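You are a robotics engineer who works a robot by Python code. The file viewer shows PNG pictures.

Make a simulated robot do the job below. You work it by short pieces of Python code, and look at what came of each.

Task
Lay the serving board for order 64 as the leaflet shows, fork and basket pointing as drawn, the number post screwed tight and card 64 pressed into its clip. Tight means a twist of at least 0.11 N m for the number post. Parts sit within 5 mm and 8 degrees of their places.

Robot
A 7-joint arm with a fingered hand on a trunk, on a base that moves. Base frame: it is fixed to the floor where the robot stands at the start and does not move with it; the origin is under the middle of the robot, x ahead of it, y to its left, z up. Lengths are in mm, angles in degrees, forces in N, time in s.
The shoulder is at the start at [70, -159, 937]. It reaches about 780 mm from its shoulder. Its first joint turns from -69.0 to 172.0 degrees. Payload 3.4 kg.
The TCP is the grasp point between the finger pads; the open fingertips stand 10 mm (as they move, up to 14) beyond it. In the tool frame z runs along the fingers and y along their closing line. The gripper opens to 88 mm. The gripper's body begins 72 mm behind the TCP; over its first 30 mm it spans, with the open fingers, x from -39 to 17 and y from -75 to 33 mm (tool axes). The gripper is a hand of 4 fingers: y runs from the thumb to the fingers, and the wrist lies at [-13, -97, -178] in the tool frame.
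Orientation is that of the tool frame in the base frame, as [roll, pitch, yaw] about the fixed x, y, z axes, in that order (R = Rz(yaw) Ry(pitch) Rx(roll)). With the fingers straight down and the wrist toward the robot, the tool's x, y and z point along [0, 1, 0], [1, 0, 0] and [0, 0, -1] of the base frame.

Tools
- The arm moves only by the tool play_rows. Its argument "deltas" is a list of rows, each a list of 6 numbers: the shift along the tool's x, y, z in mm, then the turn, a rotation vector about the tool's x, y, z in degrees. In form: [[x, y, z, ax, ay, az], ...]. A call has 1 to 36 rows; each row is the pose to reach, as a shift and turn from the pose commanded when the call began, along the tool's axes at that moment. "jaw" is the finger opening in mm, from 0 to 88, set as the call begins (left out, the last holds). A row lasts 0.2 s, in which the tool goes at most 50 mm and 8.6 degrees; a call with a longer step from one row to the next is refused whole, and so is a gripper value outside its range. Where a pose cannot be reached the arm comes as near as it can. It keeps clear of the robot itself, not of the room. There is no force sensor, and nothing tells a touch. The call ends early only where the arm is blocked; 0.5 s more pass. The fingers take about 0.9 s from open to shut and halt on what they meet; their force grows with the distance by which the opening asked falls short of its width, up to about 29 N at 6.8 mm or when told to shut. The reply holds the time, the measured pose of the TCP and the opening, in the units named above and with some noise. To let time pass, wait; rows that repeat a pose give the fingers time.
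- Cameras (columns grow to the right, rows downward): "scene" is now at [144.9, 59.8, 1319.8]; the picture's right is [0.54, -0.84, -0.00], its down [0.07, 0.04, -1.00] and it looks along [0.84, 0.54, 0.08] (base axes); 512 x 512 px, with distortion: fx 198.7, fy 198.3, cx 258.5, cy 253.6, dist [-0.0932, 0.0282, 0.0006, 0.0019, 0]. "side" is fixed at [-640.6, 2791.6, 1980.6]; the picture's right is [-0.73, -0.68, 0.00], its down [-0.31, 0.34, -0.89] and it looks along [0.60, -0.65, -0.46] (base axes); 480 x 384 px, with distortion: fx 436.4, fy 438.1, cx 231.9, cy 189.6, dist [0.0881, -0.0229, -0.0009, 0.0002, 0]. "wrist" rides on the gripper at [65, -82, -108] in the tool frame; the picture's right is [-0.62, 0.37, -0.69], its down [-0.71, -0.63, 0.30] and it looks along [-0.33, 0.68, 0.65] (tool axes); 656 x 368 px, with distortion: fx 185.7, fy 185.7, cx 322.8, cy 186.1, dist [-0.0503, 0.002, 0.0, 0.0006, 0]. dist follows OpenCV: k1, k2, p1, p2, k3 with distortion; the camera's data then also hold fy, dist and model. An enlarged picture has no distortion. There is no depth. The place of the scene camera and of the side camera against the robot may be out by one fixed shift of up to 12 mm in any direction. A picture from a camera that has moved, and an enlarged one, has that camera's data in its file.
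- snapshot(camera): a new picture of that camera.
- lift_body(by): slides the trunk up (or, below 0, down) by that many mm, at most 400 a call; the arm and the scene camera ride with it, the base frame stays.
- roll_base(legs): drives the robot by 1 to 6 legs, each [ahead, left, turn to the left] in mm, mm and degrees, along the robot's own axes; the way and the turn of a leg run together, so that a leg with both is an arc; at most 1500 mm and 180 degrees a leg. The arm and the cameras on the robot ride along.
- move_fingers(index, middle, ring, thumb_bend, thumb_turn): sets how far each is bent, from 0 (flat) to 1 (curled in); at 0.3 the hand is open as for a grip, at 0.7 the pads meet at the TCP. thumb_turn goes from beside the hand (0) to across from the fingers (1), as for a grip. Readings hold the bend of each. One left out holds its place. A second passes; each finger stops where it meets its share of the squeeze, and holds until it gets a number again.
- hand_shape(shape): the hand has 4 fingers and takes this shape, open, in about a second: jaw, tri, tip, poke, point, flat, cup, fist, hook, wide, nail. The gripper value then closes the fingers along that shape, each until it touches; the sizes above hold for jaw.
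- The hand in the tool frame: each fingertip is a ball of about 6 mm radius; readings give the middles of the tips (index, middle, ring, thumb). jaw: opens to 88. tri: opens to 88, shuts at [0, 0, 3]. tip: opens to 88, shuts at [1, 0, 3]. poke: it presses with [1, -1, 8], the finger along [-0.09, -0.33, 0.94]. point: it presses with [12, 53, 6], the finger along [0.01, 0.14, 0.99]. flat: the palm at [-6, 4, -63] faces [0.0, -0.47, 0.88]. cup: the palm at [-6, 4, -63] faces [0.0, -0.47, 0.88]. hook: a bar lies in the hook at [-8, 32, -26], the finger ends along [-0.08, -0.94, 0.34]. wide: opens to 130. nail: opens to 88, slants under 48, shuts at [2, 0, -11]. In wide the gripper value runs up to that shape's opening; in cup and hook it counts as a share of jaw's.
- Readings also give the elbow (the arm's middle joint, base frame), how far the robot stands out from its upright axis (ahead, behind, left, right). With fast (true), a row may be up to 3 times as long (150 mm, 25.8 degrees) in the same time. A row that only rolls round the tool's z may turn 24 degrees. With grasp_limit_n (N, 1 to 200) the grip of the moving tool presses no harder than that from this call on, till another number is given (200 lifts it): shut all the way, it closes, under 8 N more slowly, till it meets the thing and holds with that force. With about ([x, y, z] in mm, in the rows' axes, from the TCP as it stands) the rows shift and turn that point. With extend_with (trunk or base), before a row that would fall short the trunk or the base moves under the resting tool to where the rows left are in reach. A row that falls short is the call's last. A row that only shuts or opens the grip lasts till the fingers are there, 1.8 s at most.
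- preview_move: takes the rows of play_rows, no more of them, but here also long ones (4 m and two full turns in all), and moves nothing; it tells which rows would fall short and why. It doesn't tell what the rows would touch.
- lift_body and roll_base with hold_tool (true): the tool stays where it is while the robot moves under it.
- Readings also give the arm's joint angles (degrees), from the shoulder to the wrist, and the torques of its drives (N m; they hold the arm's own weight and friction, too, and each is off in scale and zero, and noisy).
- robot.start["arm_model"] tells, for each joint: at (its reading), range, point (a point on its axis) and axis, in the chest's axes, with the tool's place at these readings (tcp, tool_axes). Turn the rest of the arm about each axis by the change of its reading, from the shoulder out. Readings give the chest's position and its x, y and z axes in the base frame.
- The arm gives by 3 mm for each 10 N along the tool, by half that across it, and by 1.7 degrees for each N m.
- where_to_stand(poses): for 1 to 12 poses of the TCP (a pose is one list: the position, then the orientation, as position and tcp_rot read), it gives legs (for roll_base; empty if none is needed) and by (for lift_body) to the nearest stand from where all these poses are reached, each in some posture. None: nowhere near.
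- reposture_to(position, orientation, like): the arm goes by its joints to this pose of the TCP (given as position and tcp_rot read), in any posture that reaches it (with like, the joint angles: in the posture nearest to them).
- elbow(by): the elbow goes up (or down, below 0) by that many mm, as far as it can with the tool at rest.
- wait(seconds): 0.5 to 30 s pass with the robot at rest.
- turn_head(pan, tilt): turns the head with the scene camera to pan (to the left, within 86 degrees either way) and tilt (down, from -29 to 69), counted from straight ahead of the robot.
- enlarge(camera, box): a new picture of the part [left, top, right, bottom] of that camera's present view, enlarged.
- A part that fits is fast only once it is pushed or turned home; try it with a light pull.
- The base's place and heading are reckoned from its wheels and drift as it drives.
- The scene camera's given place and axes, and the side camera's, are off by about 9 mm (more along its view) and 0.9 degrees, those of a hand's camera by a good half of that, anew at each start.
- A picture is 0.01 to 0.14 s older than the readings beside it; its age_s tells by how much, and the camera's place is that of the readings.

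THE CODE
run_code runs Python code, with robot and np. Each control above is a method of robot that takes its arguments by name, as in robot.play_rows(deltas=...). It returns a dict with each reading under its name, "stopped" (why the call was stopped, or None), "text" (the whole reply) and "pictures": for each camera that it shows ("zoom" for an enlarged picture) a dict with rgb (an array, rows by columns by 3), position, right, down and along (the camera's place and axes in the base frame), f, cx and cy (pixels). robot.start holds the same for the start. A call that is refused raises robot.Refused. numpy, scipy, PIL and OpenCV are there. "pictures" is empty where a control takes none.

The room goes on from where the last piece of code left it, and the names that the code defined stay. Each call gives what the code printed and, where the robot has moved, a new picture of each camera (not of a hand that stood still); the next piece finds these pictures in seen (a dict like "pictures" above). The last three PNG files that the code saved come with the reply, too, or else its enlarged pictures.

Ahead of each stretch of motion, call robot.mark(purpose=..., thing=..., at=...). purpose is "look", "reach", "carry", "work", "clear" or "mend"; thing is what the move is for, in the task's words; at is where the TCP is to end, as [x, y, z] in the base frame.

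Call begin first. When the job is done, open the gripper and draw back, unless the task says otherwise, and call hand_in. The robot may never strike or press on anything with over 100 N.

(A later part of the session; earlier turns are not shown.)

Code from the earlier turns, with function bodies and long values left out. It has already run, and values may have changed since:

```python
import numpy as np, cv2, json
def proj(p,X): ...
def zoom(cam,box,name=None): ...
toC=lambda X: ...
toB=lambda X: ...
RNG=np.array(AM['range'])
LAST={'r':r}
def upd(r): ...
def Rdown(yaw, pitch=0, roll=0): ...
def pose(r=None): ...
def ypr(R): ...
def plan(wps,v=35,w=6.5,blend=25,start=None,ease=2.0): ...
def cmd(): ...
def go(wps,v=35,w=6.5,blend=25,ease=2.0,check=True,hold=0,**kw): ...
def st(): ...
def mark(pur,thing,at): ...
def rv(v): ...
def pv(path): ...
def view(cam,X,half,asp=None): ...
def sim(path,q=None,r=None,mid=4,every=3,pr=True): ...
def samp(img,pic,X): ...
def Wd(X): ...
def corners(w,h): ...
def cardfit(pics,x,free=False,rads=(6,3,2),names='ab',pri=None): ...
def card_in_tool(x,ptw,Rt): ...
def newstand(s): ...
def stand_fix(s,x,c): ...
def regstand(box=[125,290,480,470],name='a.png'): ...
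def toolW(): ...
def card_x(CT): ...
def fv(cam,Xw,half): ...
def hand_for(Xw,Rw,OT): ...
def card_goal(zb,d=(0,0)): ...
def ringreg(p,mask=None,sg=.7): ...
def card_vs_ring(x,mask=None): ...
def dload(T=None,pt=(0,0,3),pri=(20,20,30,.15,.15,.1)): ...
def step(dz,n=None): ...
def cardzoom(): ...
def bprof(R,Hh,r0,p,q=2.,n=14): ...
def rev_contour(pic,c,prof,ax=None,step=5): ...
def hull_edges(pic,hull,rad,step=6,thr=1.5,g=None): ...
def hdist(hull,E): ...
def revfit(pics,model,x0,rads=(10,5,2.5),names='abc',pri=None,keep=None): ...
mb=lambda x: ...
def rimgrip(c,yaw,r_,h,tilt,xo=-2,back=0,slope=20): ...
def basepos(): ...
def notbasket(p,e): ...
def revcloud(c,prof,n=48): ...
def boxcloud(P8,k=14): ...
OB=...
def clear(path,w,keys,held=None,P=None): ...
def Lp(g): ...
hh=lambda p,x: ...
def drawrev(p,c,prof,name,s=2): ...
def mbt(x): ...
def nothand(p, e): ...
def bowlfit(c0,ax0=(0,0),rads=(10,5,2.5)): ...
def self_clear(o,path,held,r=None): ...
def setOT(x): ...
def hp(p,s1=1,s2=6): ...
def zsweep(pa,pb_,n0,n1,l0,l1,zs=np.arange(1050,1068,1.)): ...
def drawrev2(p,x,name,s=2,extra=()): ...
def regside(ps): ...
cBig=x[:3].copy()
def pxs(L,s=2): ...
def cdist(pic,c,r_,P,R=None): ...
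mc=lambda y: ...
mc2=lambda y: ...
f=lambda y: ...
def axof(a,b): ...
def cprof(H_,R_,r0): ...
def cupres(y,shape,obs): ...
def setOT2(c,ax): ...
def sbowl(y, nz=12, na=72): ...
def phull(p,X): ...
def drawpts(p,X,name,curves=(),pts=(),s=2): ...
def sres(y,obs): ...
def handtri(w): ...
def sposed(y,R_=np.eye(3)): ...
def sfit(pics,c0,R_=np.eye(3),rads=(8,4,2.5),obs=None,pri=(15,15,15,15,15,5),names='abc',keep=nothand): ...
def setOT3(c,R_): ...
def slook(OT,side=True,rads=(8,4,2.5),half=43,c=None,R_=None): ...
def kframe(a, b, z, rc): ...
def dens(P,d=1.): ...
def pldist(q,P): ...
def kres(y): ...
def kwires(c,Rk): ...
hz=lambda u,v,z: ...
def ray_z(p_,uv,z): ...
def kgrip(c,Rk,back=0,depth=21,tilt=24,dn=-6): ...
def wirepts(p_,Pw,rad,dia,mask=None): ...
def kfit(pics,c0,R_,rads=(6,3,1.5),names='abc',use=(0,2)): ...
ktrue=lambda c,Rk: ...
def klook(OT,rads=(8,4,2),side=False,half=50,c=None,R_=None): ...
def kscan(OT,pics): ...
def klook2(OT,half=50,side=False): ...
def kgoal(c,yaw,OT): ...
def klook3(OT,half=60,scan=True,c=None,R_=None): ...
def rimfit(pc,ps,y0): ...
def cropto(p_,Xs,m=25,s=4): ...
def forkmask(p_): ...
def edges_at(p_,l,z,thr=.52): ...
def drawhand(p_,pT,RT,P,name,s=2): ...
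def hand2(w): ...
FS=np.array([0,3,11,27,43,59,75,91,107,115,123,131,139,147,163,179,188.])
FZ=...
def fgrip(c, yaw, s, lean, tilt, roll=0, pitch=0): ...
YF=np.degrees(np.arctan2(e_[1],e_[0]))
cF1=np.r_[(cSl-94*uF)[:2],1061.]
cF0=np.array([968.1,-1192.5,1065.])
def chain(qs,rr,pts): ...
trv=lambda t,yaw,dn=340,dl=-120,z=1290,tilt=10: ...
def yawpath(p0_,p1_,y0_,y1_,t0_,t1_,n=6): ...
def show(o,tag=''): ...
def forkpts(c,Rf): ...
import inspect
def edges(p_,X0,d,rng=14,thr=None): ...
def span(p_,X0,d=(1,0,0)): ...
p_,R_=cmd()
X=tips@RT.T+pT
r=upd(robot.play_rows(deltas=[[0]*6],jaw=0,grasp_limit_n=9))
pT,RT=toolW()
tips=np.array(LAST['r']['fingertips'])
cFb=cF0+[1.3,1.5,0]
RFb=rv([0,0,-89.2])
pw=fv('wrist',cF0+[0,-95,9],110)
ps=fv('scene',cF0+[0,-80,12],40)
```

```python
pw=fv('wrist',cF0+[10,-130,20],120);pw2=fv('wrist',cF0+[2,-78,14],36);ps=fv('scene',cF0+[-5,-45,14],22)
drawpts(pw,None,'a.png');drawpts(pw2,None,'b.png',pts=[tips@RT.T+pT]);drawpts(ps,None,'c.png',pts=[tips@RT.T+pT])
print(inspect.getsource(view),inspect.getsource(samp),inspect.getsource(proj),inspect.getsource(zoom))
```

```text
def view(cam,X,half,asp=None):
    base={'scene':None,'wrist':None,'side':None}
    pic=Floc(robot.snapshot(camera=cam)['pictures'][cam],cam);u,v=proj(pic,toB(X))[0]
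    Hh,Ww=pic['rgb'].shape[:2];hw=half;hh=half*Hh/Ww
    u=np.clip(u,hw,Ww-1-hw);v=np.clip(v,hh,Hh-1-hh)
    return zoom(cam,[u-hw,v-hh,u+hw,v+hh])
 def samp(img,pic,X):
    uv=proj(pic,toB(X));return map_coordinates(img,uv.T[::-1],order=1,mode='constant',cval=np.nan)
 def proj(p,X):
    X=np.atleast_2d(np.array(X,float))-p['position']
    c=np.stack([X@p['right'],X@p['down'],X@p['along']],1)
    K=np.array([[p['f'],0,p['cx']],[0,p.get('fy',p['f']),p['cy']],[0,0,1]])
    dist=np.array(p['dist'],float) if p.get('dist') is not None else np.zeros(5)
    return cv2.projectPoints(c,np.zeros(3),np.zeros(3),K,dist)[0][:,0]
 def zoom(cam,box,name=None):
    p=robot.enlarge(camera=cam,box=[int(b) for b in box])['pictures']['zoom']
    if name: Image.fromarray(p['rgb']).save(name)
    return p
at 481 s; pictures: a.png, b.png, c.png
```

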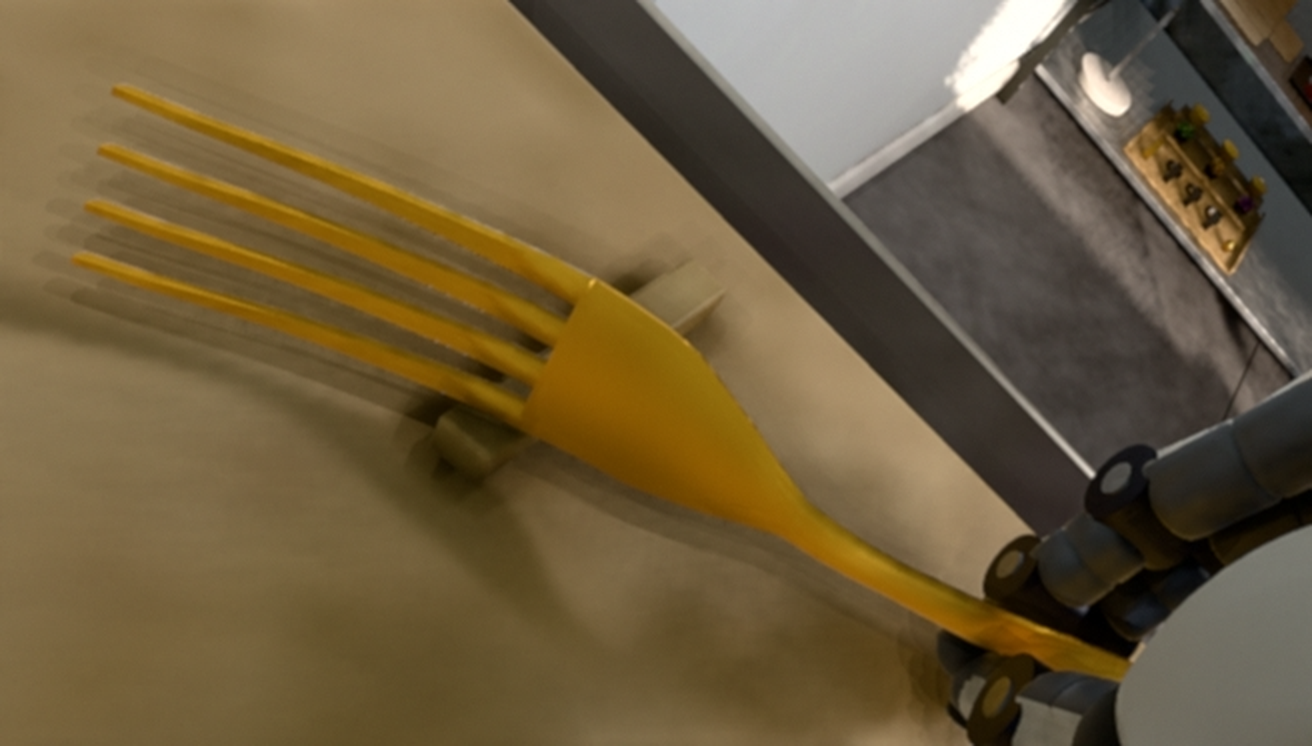

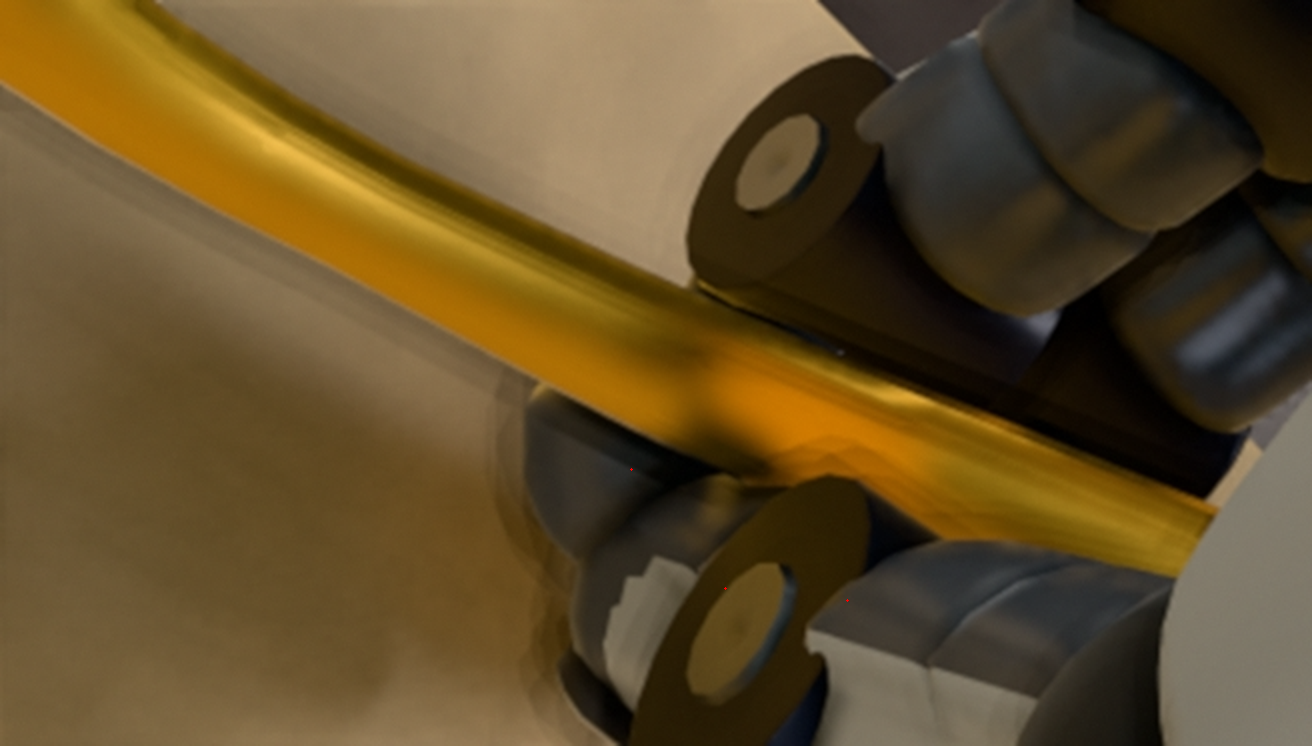

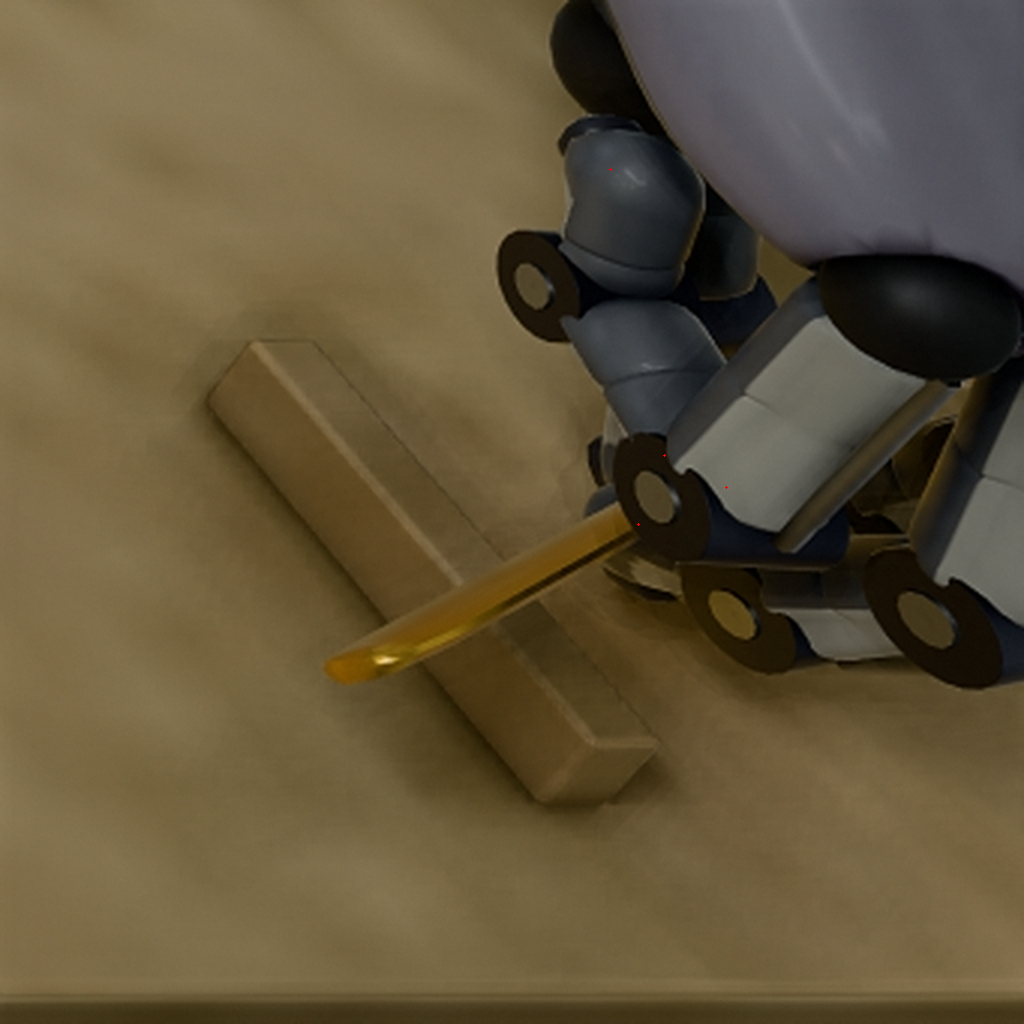

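```python
from scipy.optimize import least_squares
def px2(p_,X): return (proj(p_,toB(np.atleast_2d(X)))+.5)*2-.5
def axis_pts(s): s=np.array(s,float);return np.c_[s,0*s,np.interp(s,FS,FZ)]
def segd(P,q):
    d=P[1:]-P[:-1];t=np.clip(((q-P[:-1])*d).sum(1)/(d*d).sum(1),0,1);e=P[:-1]+t[:,None]*d-q;i=np.argmin((e*e).sum(1));return np.cross(d[i],e[i])/np.linalg.norm(d[i])
def fpose(x): return x[:3],rv([0,0,x[3]])@rv([0,x[4],0])@rv([x[5],0,0])
piv=np.array([70,0,9.3])
def T_(x,P): c,R_=fpose(x);return (np.array(P,float)-piv)@R_.T+c
def res(x):
    r=[]
    tipsF=[[190.7,y,12] for y in (-10.2,-3.4,3.4,10.2)]
    r+=list((px2(pw,T_(x,tipsF))-[(113,91),(98,150),(85,206),(72,260)]).ravel())
    r+=list((px2(pw,T_(x,[[x[6],-12.2,2.3],[x[6],12.2,2.3]]))-[(592,281),(523,425)]).ravel())
    A=px2(pw,T_(x,axis_pts(np.linspace(40,125,60))))
    for q in [(795,522),(900,583),(1000,628),(1110,669)]: r.append(segd(A,np.array(q,float)))
    r+=list((px2(ps,T_(x,[[-1.3,0,2.3]]))-[(328,672)]).ravel())
    A=px2(ps,T_(x,axis_pts(np.linspace(0,80,60))))
    for q in [(470,608),(620,525)]: r.append(segd(A,np.array(q,float)))
    r.append((x[6]-145)*.5)
    return np.array(r)
s_=least_squares(res,[970,-1262,1082,-78,0,45,145]);print(s_.x,np.round(s_.fun))
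xF=s_.x
for s in (0,44,70,90,145,190): print(s,T_(xF,axis_pts([s]))[0],RT.T@(T_(xF,axis_pts([s]))[0]-pT))
print(T_(xF,[[146,-12.2,1],[146,12.2,1]]))
c_,R_=fpose(xF)
drawpts(pw,None,'a.png',curves=[forkpts(c_-R_@piv,R_)]);drawpts(ps,None,'b.png',curves=[forkpts(c_-R_@piv,R_)])
```

```text
[  967.9 -1261.3  1083.4   -74.      4.2   -68.7   147.4] [ -1.  -1.   1.  -1.   2.  -2.   4.  -3.  -1.   5.  -5.   5.   2.   1.
  -2. -10.   9.   6.  -5.  -5.   1.]
0 [  942.3 -1195.9  1085.9] [-65.4  28.2 -15.4]
44 [  959.  -1236.9  1084.6] [-24.3  12.3 -10.5]
70 [  968.1 -1261.3  1083.5] [ 0.1  3.6 -7.3]
90 [  974.9 -1280.1  1082.5] [18.9 -2.8 -4.7]
145 [  981.4 -1335.1  1075.1] [73.  -8.5  7.9]
190 [ 1002.6 -1376.   1075.3] [114.1 -28.8  11.1]
[[  977.4 -1338.1  1086.2]
 [  985.4 -1334.1  1063.6]]
at 481 s; pictures: a.png, b.png
```

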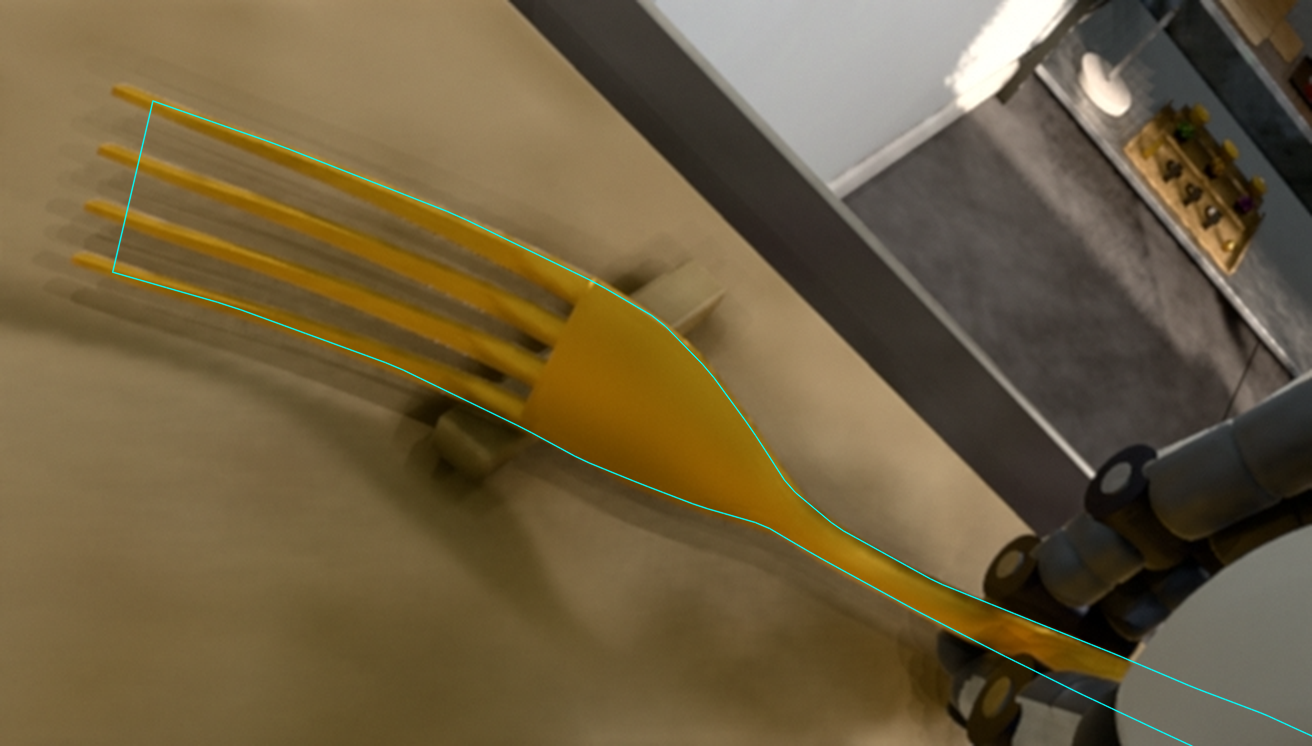

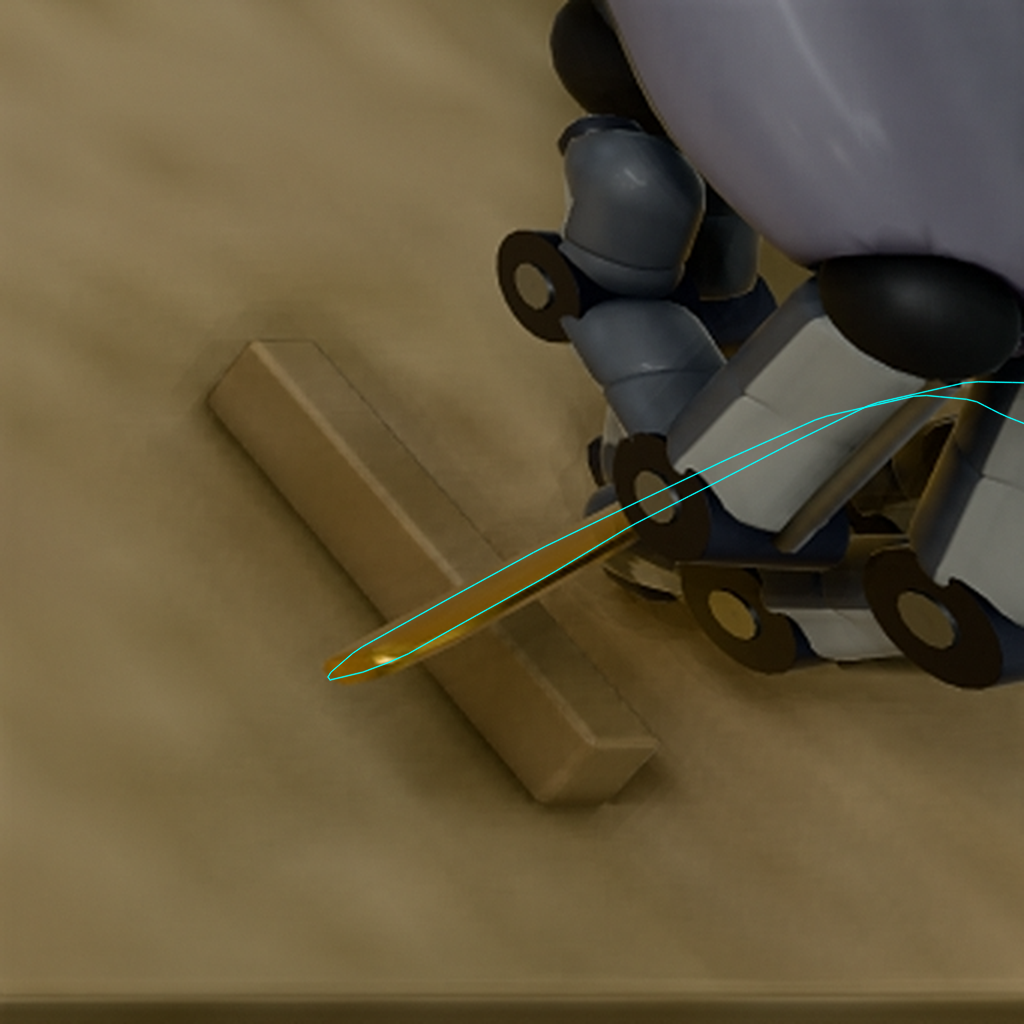

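```python
print(cBig, OB['big'].shape, OB['big'].min(0),OB['big'].max(0), RNG)
def clrW(p,R,w,k):
    P=hand2(w);X=p+P[:,:3]@R.T;d=np.linalg.norm(X[:,None]-OB[k][None],axis=2).min(1)-P[:,3];i=d.argmin();return round(d[i],1),int(i)
for s in (65,78,84,90,96):
    for lean in (0,6,12):
        o=[]
        for tl in (5,10,15,20,25,30):
            p_,R_=fgrip(cF1+[0,0,4],YF,s,lean,tl)
            o.append((clrW(p_,R_,12,'big'),clrW(p_,R_,12,'leaf')[0]))
        print(s,lean,[(float(a[0]),a[1],int(b)) for a,b in o])
print(hand2(12)[15:22])
```

```text
[1045.5 -325.3 1066.6] (2520, 3) [ 946.7 -424.1 1066.6] [1144.3 -226.5 1141.3] [[ -66.  170.]
 [ -23.  147.]
 [-147.  147.]
 [   2.  144.]
 [-164.  164.]
 [-115.  115.]
 [-172.  172.]]
65 0 [(-2.5, 19, 38), (2.4, 18, 35), (6.7, 18, 32), (11.6, 18, 30), (16.7, 18, 29), (22.0, 18, 25)]
65 6 [(-0.6, 19, 35), (4.1, 18, 32), (8.4, 18, 29), (13.2, 18, 27), (18.3, 18, 26), (23.6, 18, 24)]
65 12 [(1.7, 19, 33), (6.3, 18, 30), (10.6, 18, 27), (15.4, 18, 24), (20.3, 18, 23), (25.4, 18, 20)]
78 0 [(-4.8, 19, 45), (-0.3, 18, 42), (4.1, 18, 40), (9.1, 18, 39), (14.4, 18, 38), (19.7, 18, 27)]
78 6 [(-3.7, 19, 43), (0.8, 18, 39), (5.2, 18, 37), (10.1, 18, 35), (15.3, 18, 35), (20.7, 18, 25)]
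78 12 [(-2.3, 19, 40), (2.3, 18, 36), (6.7, 18, 34), (11.6, 18, 33), (16.7, 18, 30), (22.0, 18, 24)]
84 0 [(-5.1, 19, 49), (-1.0, 18, 46), (3.4, 18, 44), (8.4, 18, 43), (13.7, 18, 39), (19.1, 18, 28)]
84 6 [(-4.4, 19, 46), (-0.4, 18, 43), (4.1, 18, 41), (9.1, 18, 40), (14.4, 18, 37), (19.8, 18, 25)]
84 12 [(-3.6, 19, 43), (1.0, 18, 40), (5.4, 18, 38), (10.3, 18, 37), (15.5, 18, 34), (20.8, 18, 24)]
90 0 [(-5.4, 18, 53), (-1.6, 18, 50), (2.9, 18, 48), (8.0, 18, 48), (13.3, 18, 41), (18.8, 18, 30)]
90 6 [(-5.1, 19, 49), (-1.1, 18, 46), (3.4, 18, 45), (8.4, 18, 44), (13.7, 18, 38), (19.1, 18, 27)]
90 12 [(-4.6, 19, 46), (-0.1, 18, 43), (4.2, 18, 42), (9.2, 18, 41), (14.5, 18, 36), (19.9, 18, 25)]
96 0 [(-5.4, 19, 57), (-1.5, 18, 54), (3.0, 18, 53), (8.1, 18, 52), (13.4, 18, 43), (18.8, 18, 30)]
96 6 [(-5.5, 19, 53), (-1.4, 18, 51), (3.0, 18, 49), (8.1, 18, 49), (13.4, 18, 39), (18.8, 18, 28)]
96 12 [(-5.4, 19, 50), (-0.6, 18, 48), (3.7, 18, 46), (8.7, 18, 45), (13.9, 18, 37), (19.3, 18, 26)]
[[  0.  -12.    3.    7. ]
 [  0.  -17.  -11.    8. ]
 [  1.  -25.4 -33.   10. ]
 [  1.  -28.1 -53.   14. ]
 [  1.  -27.8 -65.   14. ]
 [  0.  -27.  -80.   13. ]
 [ -9.    5.  -78.   20. ]]
at 481 s; pictures: none, as the robot has not moved
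```

```python
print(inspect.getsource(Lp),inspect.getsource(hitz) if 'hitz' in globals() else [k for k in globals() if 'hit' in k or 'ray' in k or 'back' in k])
def onz(p_,uv,z):
    u,v=(np.array(uv,float)+.5)/2-.5;d=p_['along']+p_['right']*(u-p_['cx'])/p_['f']+p_['down']*(v-p_['cy'])/p_['f'];o=p_['position']
    return toC(o+d*(z-o[2])/d[2])
print('rest1 top',[onz(ps,q,1070.8).round(1).tolist() for q in [(252,342),(316,342),(592,742),(656,742)]],'foot',[onz(ps,q,1056.5).round(1).tolist() for q in [(208,402),(538,800)]])
print('rest2 top',[onz(pw,q,1065).round(1).tolist() for q in [(697,262),(724,292),(447,410),(492,455)]])
cN,RN=fpose(xF);cN0=cN-RN@piv
OTf=setOT3(cN0,RN)
KP=np.array([[0,0,2.3],[44,5.4,7.3],[44,0,7.3],[70,0,9.3],[90,0,6],[143,12.3,1.4],[143,-12.3,1.4],[143,0,1.4],[190,10,12]])
A=cN;dF=RN[:,0].copy();dF[2]=0;dF/=np.linalg.norm(dF)
for un,yw,pit,d in [(20,-6,0,[-1,0,-5]),(22,-7,-2,[0,0,-6]),(25,-8,-3,[0,0,-6])]:
    Rw=rv([0,0,yw])@rv(np.cross([0,0,1],dF)*pit)@rv(dF*un)
    pn=A+Rw@(pT-A)+d;Rn=Rw@RT
    X=KP@(Rn@OTf[1]).T+pn+Rn@OTf[0];print(un,yw,'TCP',pn,ypr(Rn));print(X.T)
    print('low',[(round(float(((hand2(w)[:,:3]@Rn.T+pn)[:,2]-hand2(w)[:,3]).min()),1)) for w in (0,20)], 'mid tip open',Rn@[-7,16,3]+pn)
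    q_=Lp((pn,Rn));pa=plan([q_],v=5,w=4,start=cmd());print(pv(pa)[:150]);show(sim(pa,pr=False))
```

```text
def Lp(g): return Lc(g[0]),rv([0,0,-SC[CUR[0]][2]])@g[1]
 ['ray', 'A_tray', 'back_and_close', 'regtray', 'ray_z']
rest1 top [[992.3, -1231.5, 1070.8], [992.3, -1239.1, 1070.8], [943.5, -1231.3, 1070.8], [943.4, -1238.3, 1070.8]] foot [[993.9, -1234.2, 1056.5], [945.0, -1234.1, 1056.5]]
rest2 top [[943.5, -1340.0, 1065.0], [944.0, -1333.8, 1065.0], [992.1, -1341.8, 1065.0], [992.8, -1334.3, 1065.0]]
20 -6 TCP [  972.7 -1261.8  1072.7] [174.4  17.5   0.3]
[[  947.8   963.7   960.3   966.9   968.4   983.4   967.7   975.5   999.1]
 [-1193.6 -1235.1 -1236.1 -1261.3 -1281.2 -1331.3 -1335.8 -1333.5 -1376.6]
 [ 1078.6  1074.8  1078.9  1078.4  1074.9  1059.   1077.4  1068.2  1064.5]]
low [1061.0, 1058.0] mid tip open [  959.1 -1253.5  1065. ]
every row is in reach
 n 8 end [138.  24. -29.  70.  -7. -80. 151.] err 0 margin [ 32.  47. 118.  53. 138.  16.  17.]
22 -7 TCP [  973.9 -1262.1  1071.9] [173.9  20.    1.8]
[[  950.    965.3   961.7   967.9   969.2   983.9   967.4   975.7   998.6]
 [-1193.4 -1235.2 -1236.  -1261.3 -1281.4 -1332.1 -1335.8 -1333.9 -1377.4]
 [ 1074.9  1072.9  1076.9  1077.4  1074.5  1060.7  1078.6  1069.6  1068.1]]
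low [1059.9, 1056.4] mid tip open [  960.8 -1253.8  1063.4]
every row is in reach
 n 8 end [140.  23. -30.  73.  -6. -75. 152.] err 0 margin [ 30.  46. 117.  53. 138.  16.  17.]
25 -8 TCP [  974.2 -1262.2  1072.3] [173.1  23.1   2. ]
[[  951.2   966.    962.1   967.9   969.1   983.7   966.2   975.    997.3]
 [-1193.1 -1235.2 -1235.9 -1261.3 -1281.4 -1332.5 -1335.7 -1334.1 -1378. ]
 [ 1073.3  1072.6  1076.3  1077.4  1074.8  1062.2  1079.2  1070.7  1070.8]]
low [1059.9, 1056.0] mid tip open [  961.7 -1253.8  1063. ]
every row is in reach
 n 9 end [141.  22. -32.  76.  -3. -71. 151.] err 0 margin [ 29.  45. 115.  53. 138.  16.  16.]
at 481 s; pictures: scene, wrist, side
```

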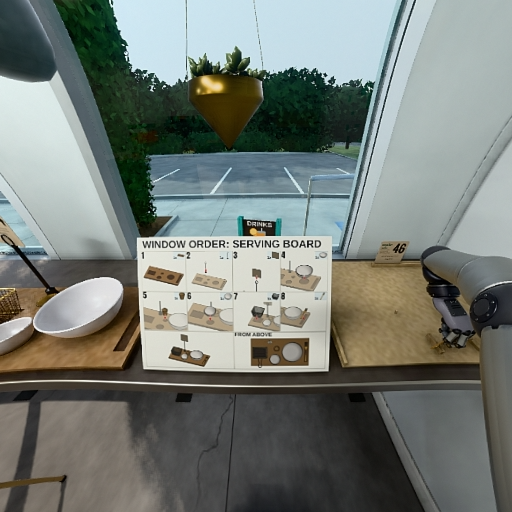

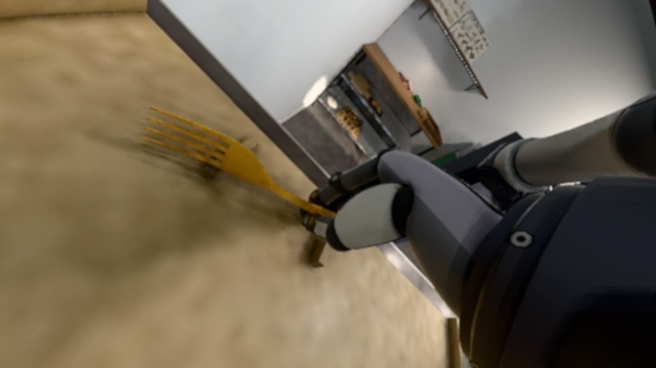

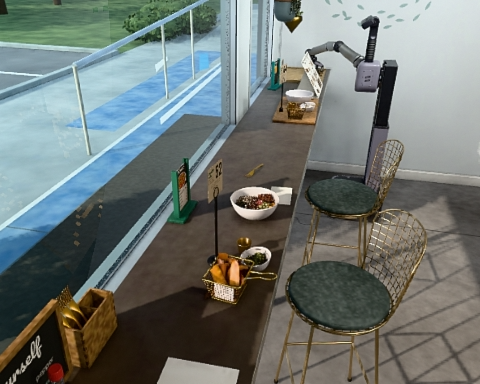

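```python
un,yw,pit,d=17,-5,-3.8,[1,0,-5.6]
Rw=rv([0,0,yw])@rv(np.cross([0,0,1],dF)*pit)@rv(dF*un)
pn=A+Rw@(pT-A)+d;Rn=Rw@RT
X=KP@(Rn@OTf[1]).T+pn+Rn@OTf[0];print('TCP',pn,ypr(Rn));print(X.T)
print('low',[(round(float(((hand2(w)[:,:3]@Rn.T+pn)[:,2]-hand2(w)[:,3]).min()),1)) for w in (0,20)])
err=pose()[0]-cmd()[0];print(err)
q_=Lp((pn,Rn));q_=(q_[0]-err*.7,q_[1])
mark('mend','fork',q_[0])
go([q_],v=5,w=3.5)
pT,RT=toolW();tips=np.array(LAST['r']['fingertips']);print(tips,(tips@RT.T+pT))
cur=(pT+RT@OTf[0],RT@OTf[1])
pw=fv('wrist',cF0+[10,-120,12],130);ps=fv('scene',cF0+[0,-85,14],44)
drawpts(pw,None,'a.png',curves=[forkpts(*cur)]);drawpts(ps,None,'b.png',curves=[forkpts(*cur)])
```

```text
TCP [  974.5 -1262.2  1071.9] [176.6  15.6   4.9]
[[  948.7   965.1   961.9   968.9   970.6   985.8   970.9   978.4  1002.5]
 [-1194.1 -1235.5 -1236.3 -1261.3 -1281.4 -1332.3 -1335.6 -1334.  -1376.8]
 [ 1073.7  1072.4  1076.6  1077.8  1075.7  1063.   1082.3  1072.7  1071.3]]
low [1059.8, 1057.1]
[ 2.  -2.4  0.4]
t 482.6 TCP [  957.4 -1234.9  1071.6] ypr [176.9  15.5   4.9] w 0.0 q [141.4, 31.1, -16.8, 71.0, -25.7, -81.3, 162.6] elbow [  763.  -1082.   1381.4] base [ 524.  -766.3] 29.3 trunk 6.0
[[  6.8   2.    2.9]
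 [ -8.2   2.1   2.1]
 [-20.6  -3.6 -55.4]
 [ -0.1  -3.5   0.5]] [[  971.3 -1268.2  1068.8]
 [  972.2 -1253.3  1068.3]
 [  963.6 -1235.5  1124.1]
 [  976.5 -1261.5  1072. ]]
at 483 s; pictures: scene, wrist, side, a.png, b.png
```

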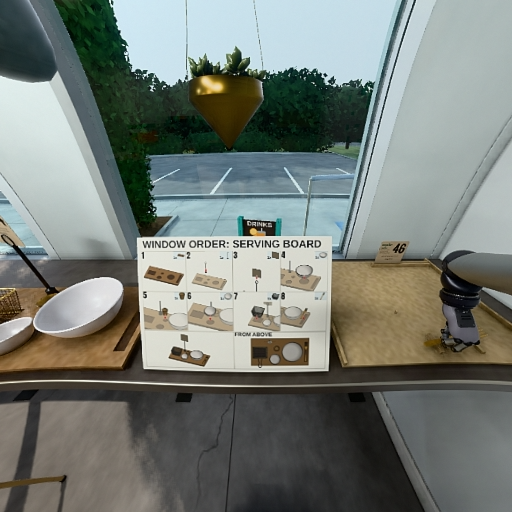

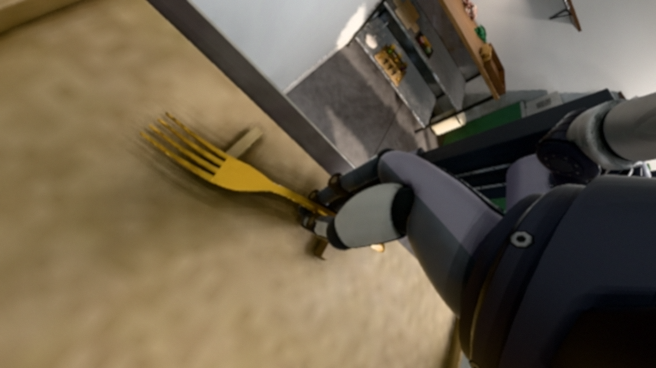

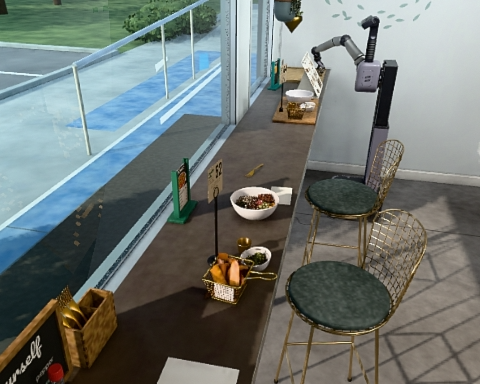

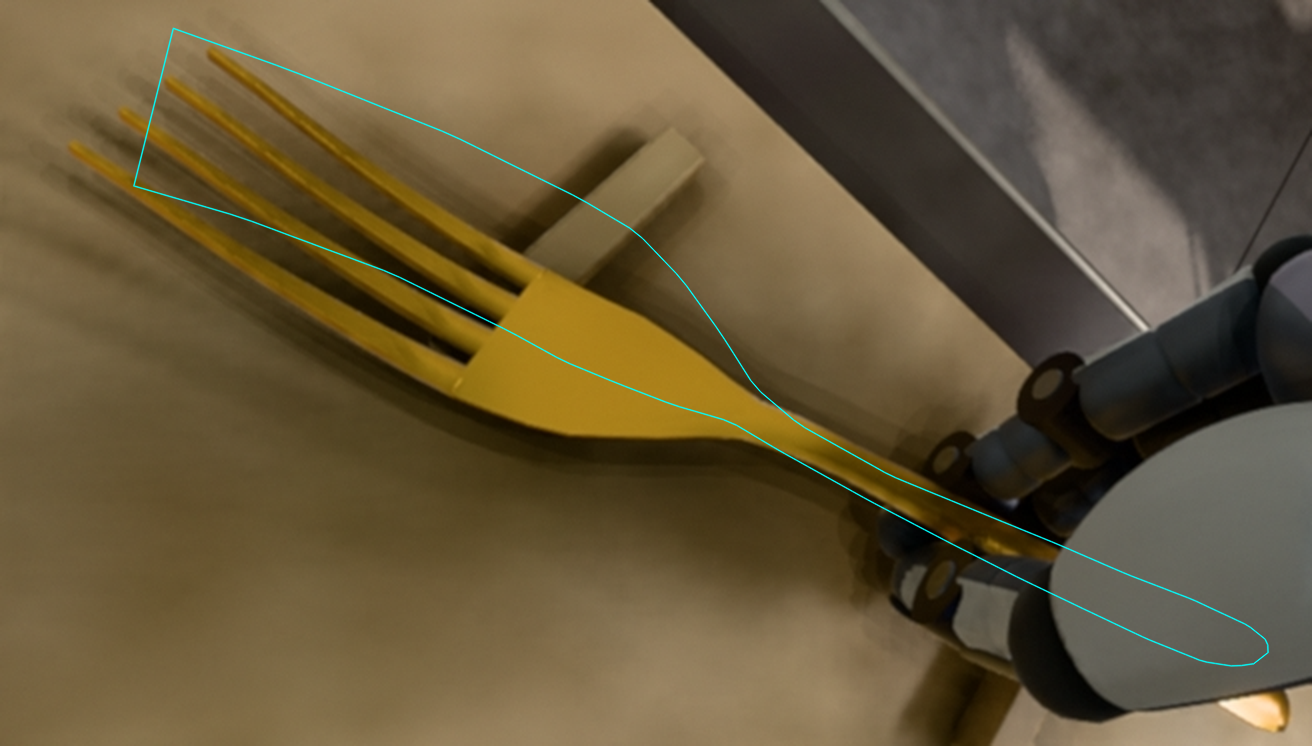

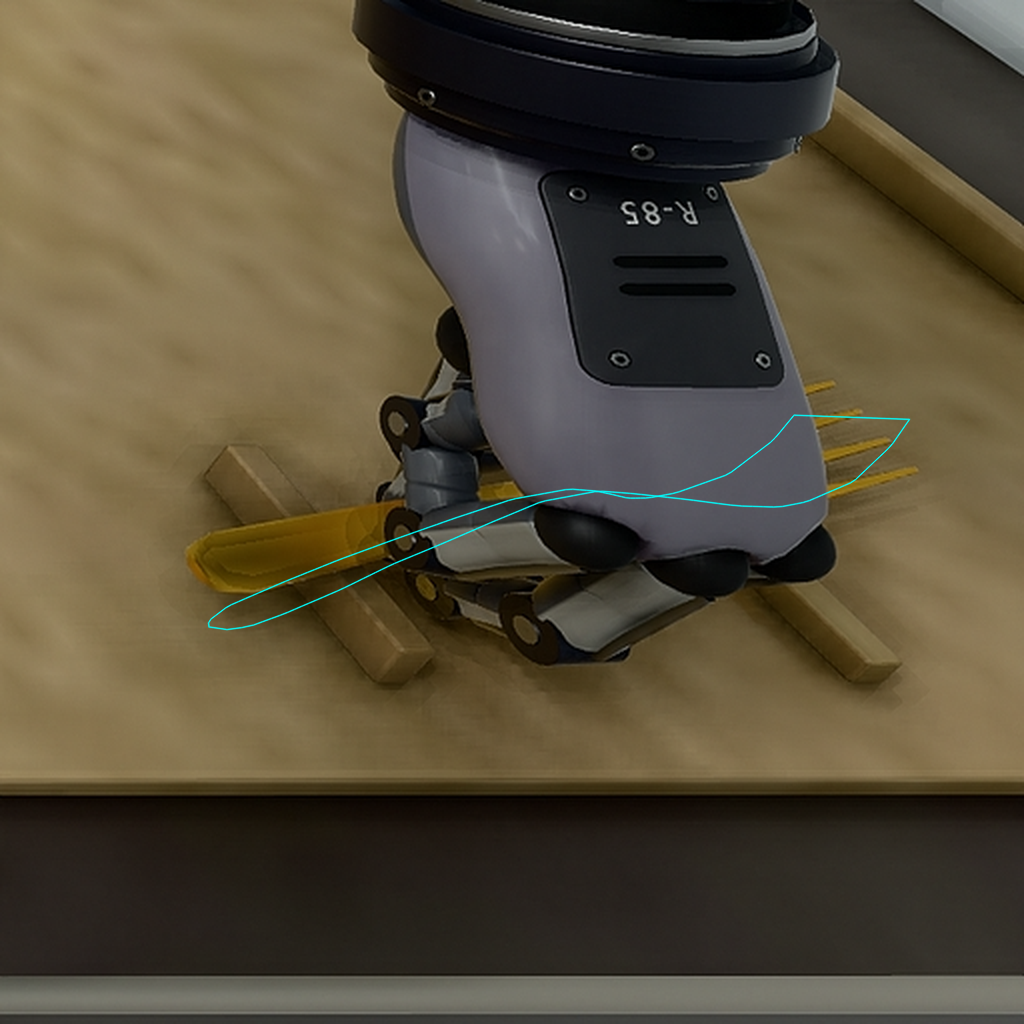

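```python
def fitfork(obs,axes,x0):
    def res(x):
        r=[]
        for p_,P,uv in obs: r+=list((px2(p_,T_(x,P))-np.array(uv,float)).ravel())
        for p_,sr,qs in axes:
            A=px2(p_,T_(x,axis_pts(np.linspace(*sr,60))))
            r+=[segd(A,np.array(q,float)) for q in qs]
        return np.array(r)
    s_=least_squares(res,x0);print(s_.x,np.round(s_.fun));x=s_.x
    for s in (0,42,70,90,145,190): print(s,T_(x,axis_pts([s]))[0],RT.T@(T_(x,axis_pts([s]))[0]-pT))
    c_,R_=fpose(x);return x,(c_-R_@piv,R_)
TIP=[[190.7,y,12] for y in (-10.2,-3.4,3.4,10.2)];ROOT=[[147.4,-12.2,2.3],[147.4,12.2,2.3]];END=[[-1.3,0,2.3]]
xF,cur=fitfork([(pw,TIP,[(209,52),(167,80),(121,111),(70,146)]),(pw,ROOT,[(545,272),(454,391)]),(ps,TIP,[(918,469),(890,440),(862,412),(835,384)]),(ps,END,[(186,562)]),(pw,END,[(1286,724)])],
  [(pw,(40,125),[(760,424),(860,470),(950,517),(1040,552)]),(ps,(0,80),[(300,548),(380,532)])],[970,-1261,1078,-80,0,0])
drawpts(pw,None,'a.png',curves=[forkpts(*cur)]);drawpts(ps,None,'b.png',curves=[forkpts(*cur)])
```

```text
[  968.9 -1260.3  1082.4   -78.3     4.2    19.4] [  1.  -4.  -1.  -5.  -2.  -7.  -3. -10.   7.  -2.   4.  -2. -12.   4.
 -11.   3. -10.   1.  -9.  -0.  -2.   3.  -1. -11.   2.   4.   3. -12.
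  -7.  -7.]
0 [  956.9 -1191.   1080.9] [-67.8  16.9 -20.2]
42 [  963.9 -1232.7  1082.4] [-26.8   7.5 -15.7]
70 [  968.8 -1260.3  1082.6] [  0.3   1.2 -11.7]
90 [  972.4 -1280.1  1082.5] [19.6 -3.4 -8.7]
145 [  986.5 -1332.5  1069.4] [ 69.5 -16.3  12.7]
190 [  992.5 -1377.8  1075.3] [114.4 -26.2  13.2]
at 483 s; pictures: a.png, b.png
```

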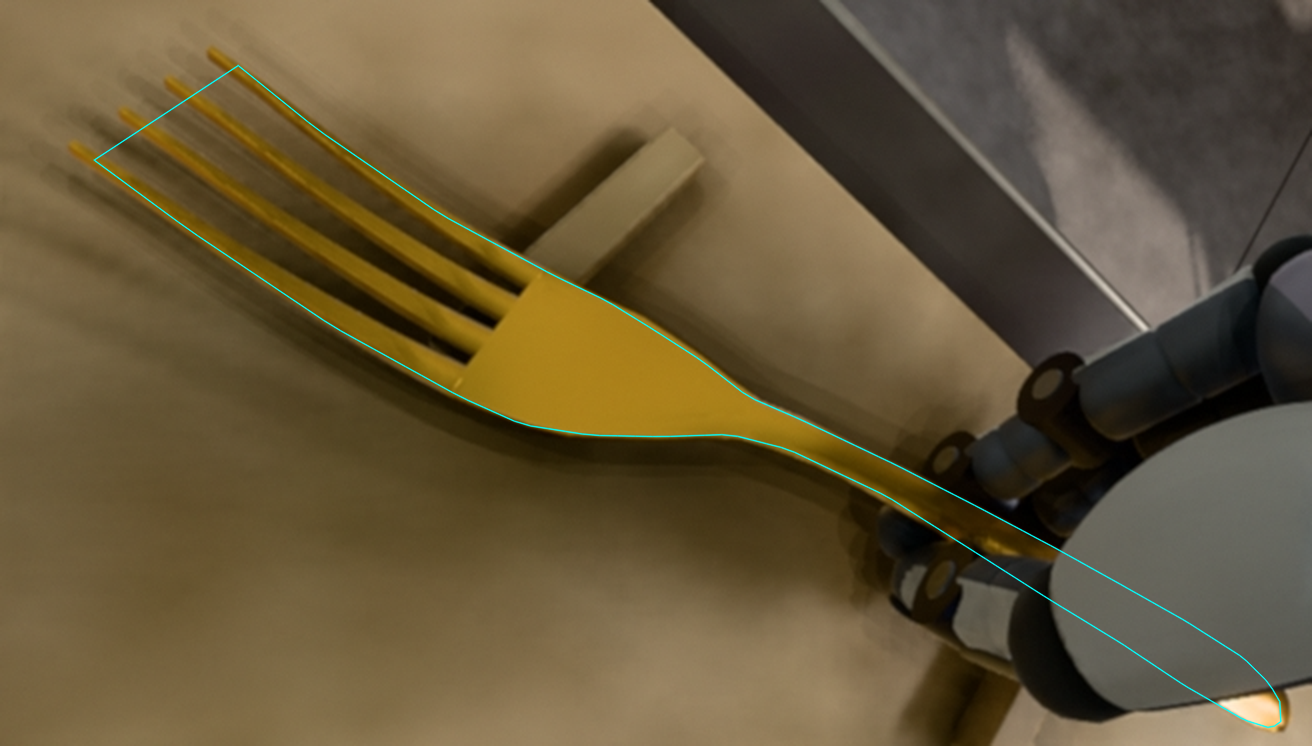

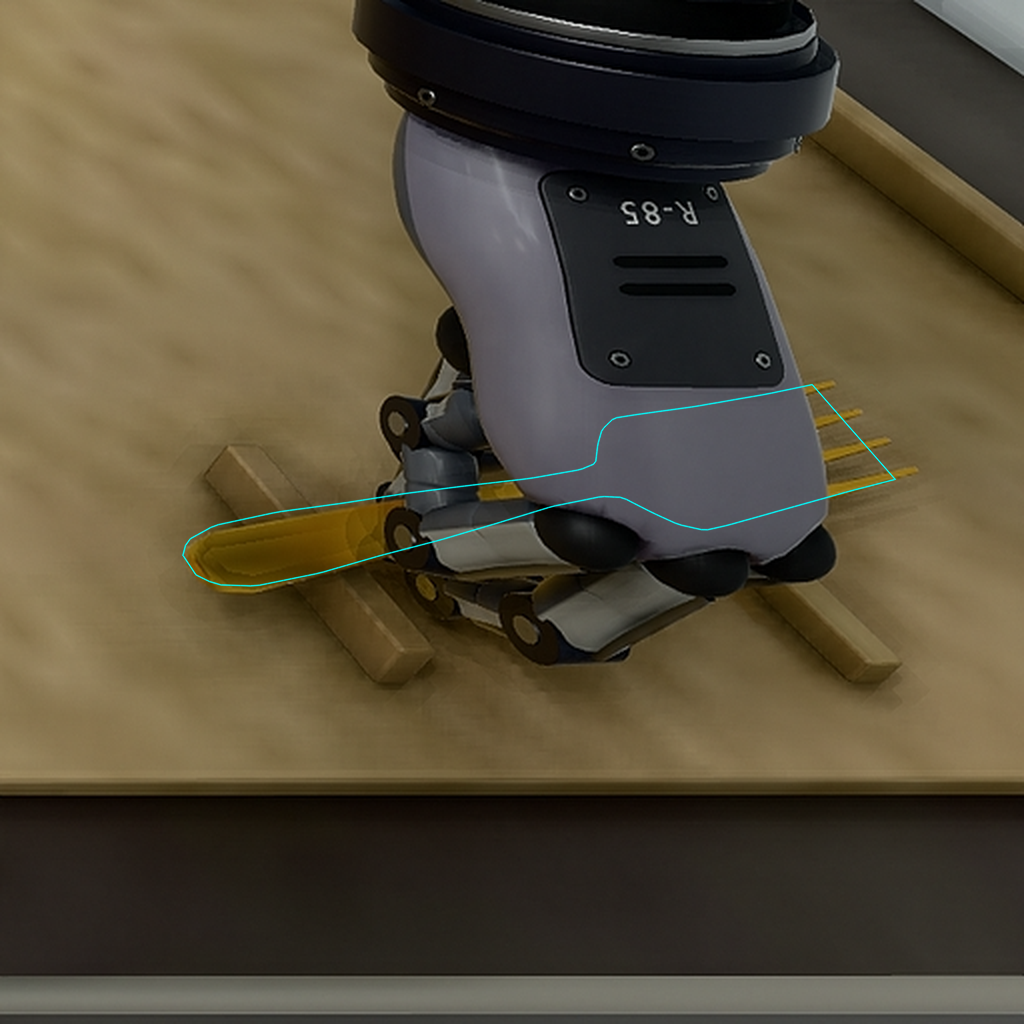

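```python
Rn=rv([0,0,-81])@rv([0,-4,0])@Rdown(-90,1)
pn=np.array([974.5,-1261.5,1068.6])
print(ypr(Rn),'low',[(round(float(((hand2(w)[:,:3]@Rn.T+pn)[:,2]-hand2(w)[:,3]).min()),1)) for w in (0,20)])
err=pose()[0]-cmd()[0];print(err)
q_=Lp((pn,Rn));q_=(q_[0]-err*.7,q_[1])
mark('mend','fork',q_[0])
go([q_],v=5,w=4)
r=upd(robot.play_rows(deltas=[[0]*6],jaw=22,grasp_limit_n=4));st()
pT,RT=toolW();tips=np.array(LAST['r']['fingertips']);print(tips,(tips@RT.T+pT))
pw=fv('wrist',cF0+[10,-110,12],140);ps=fv('scene',cF0+[5,-85,14],44)
cur=(np.array([963,-1190,1065.]),rv([0,0,-81]))
drawpts(pw,None,'a.png',curves=[forkpts(*cur)]);drawpts(ps,None,'b.png',curves=[forkpts(*cur)])
```

```text
[-171.1   -1.     4. ] low [1058.2, 1058.3]
[-0.1 -0.8 -0. ]
t 484.8 TCP [  960.6 -1236.8  1070. ] ypr [-170.7   -1.2    4.1] w 0.0 q [127.4, 27.1, -13.8, 56.9, -29.7, -95.7, 148.6] elbow [  805.8 -1062.2  1338.8] base [ 524.  -766.3] 29.3 trunk 6.0
t 486.2 TCP [  960.4 -1237.   1069.9] ypr [-170.8   -1.2    3.9] w 22.5 q [127.4, 27.2, -13.8, 56.8, -29.6, -95.8, 148.5] elbow [  806.8 -1060.7  1335.7] base [ 524.  -766.3] 29.3 trunk 6.0
[[  8.2  16.8   2.2]
 [ -7.1  15.9   2.6]
 [-21.2  -6.  -46.4]
 [ -0.1 -17.1   2.1]] [[  960.6 -1274.3  1068.6]
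 [  959.1 -1259.1  1067.2]
 [  979.  -1238.3  1114.6]
 [  992.8 -1260.8  1067.4]]
at 486 s; pictures: scene, wrist, side, a.png, b.png
```

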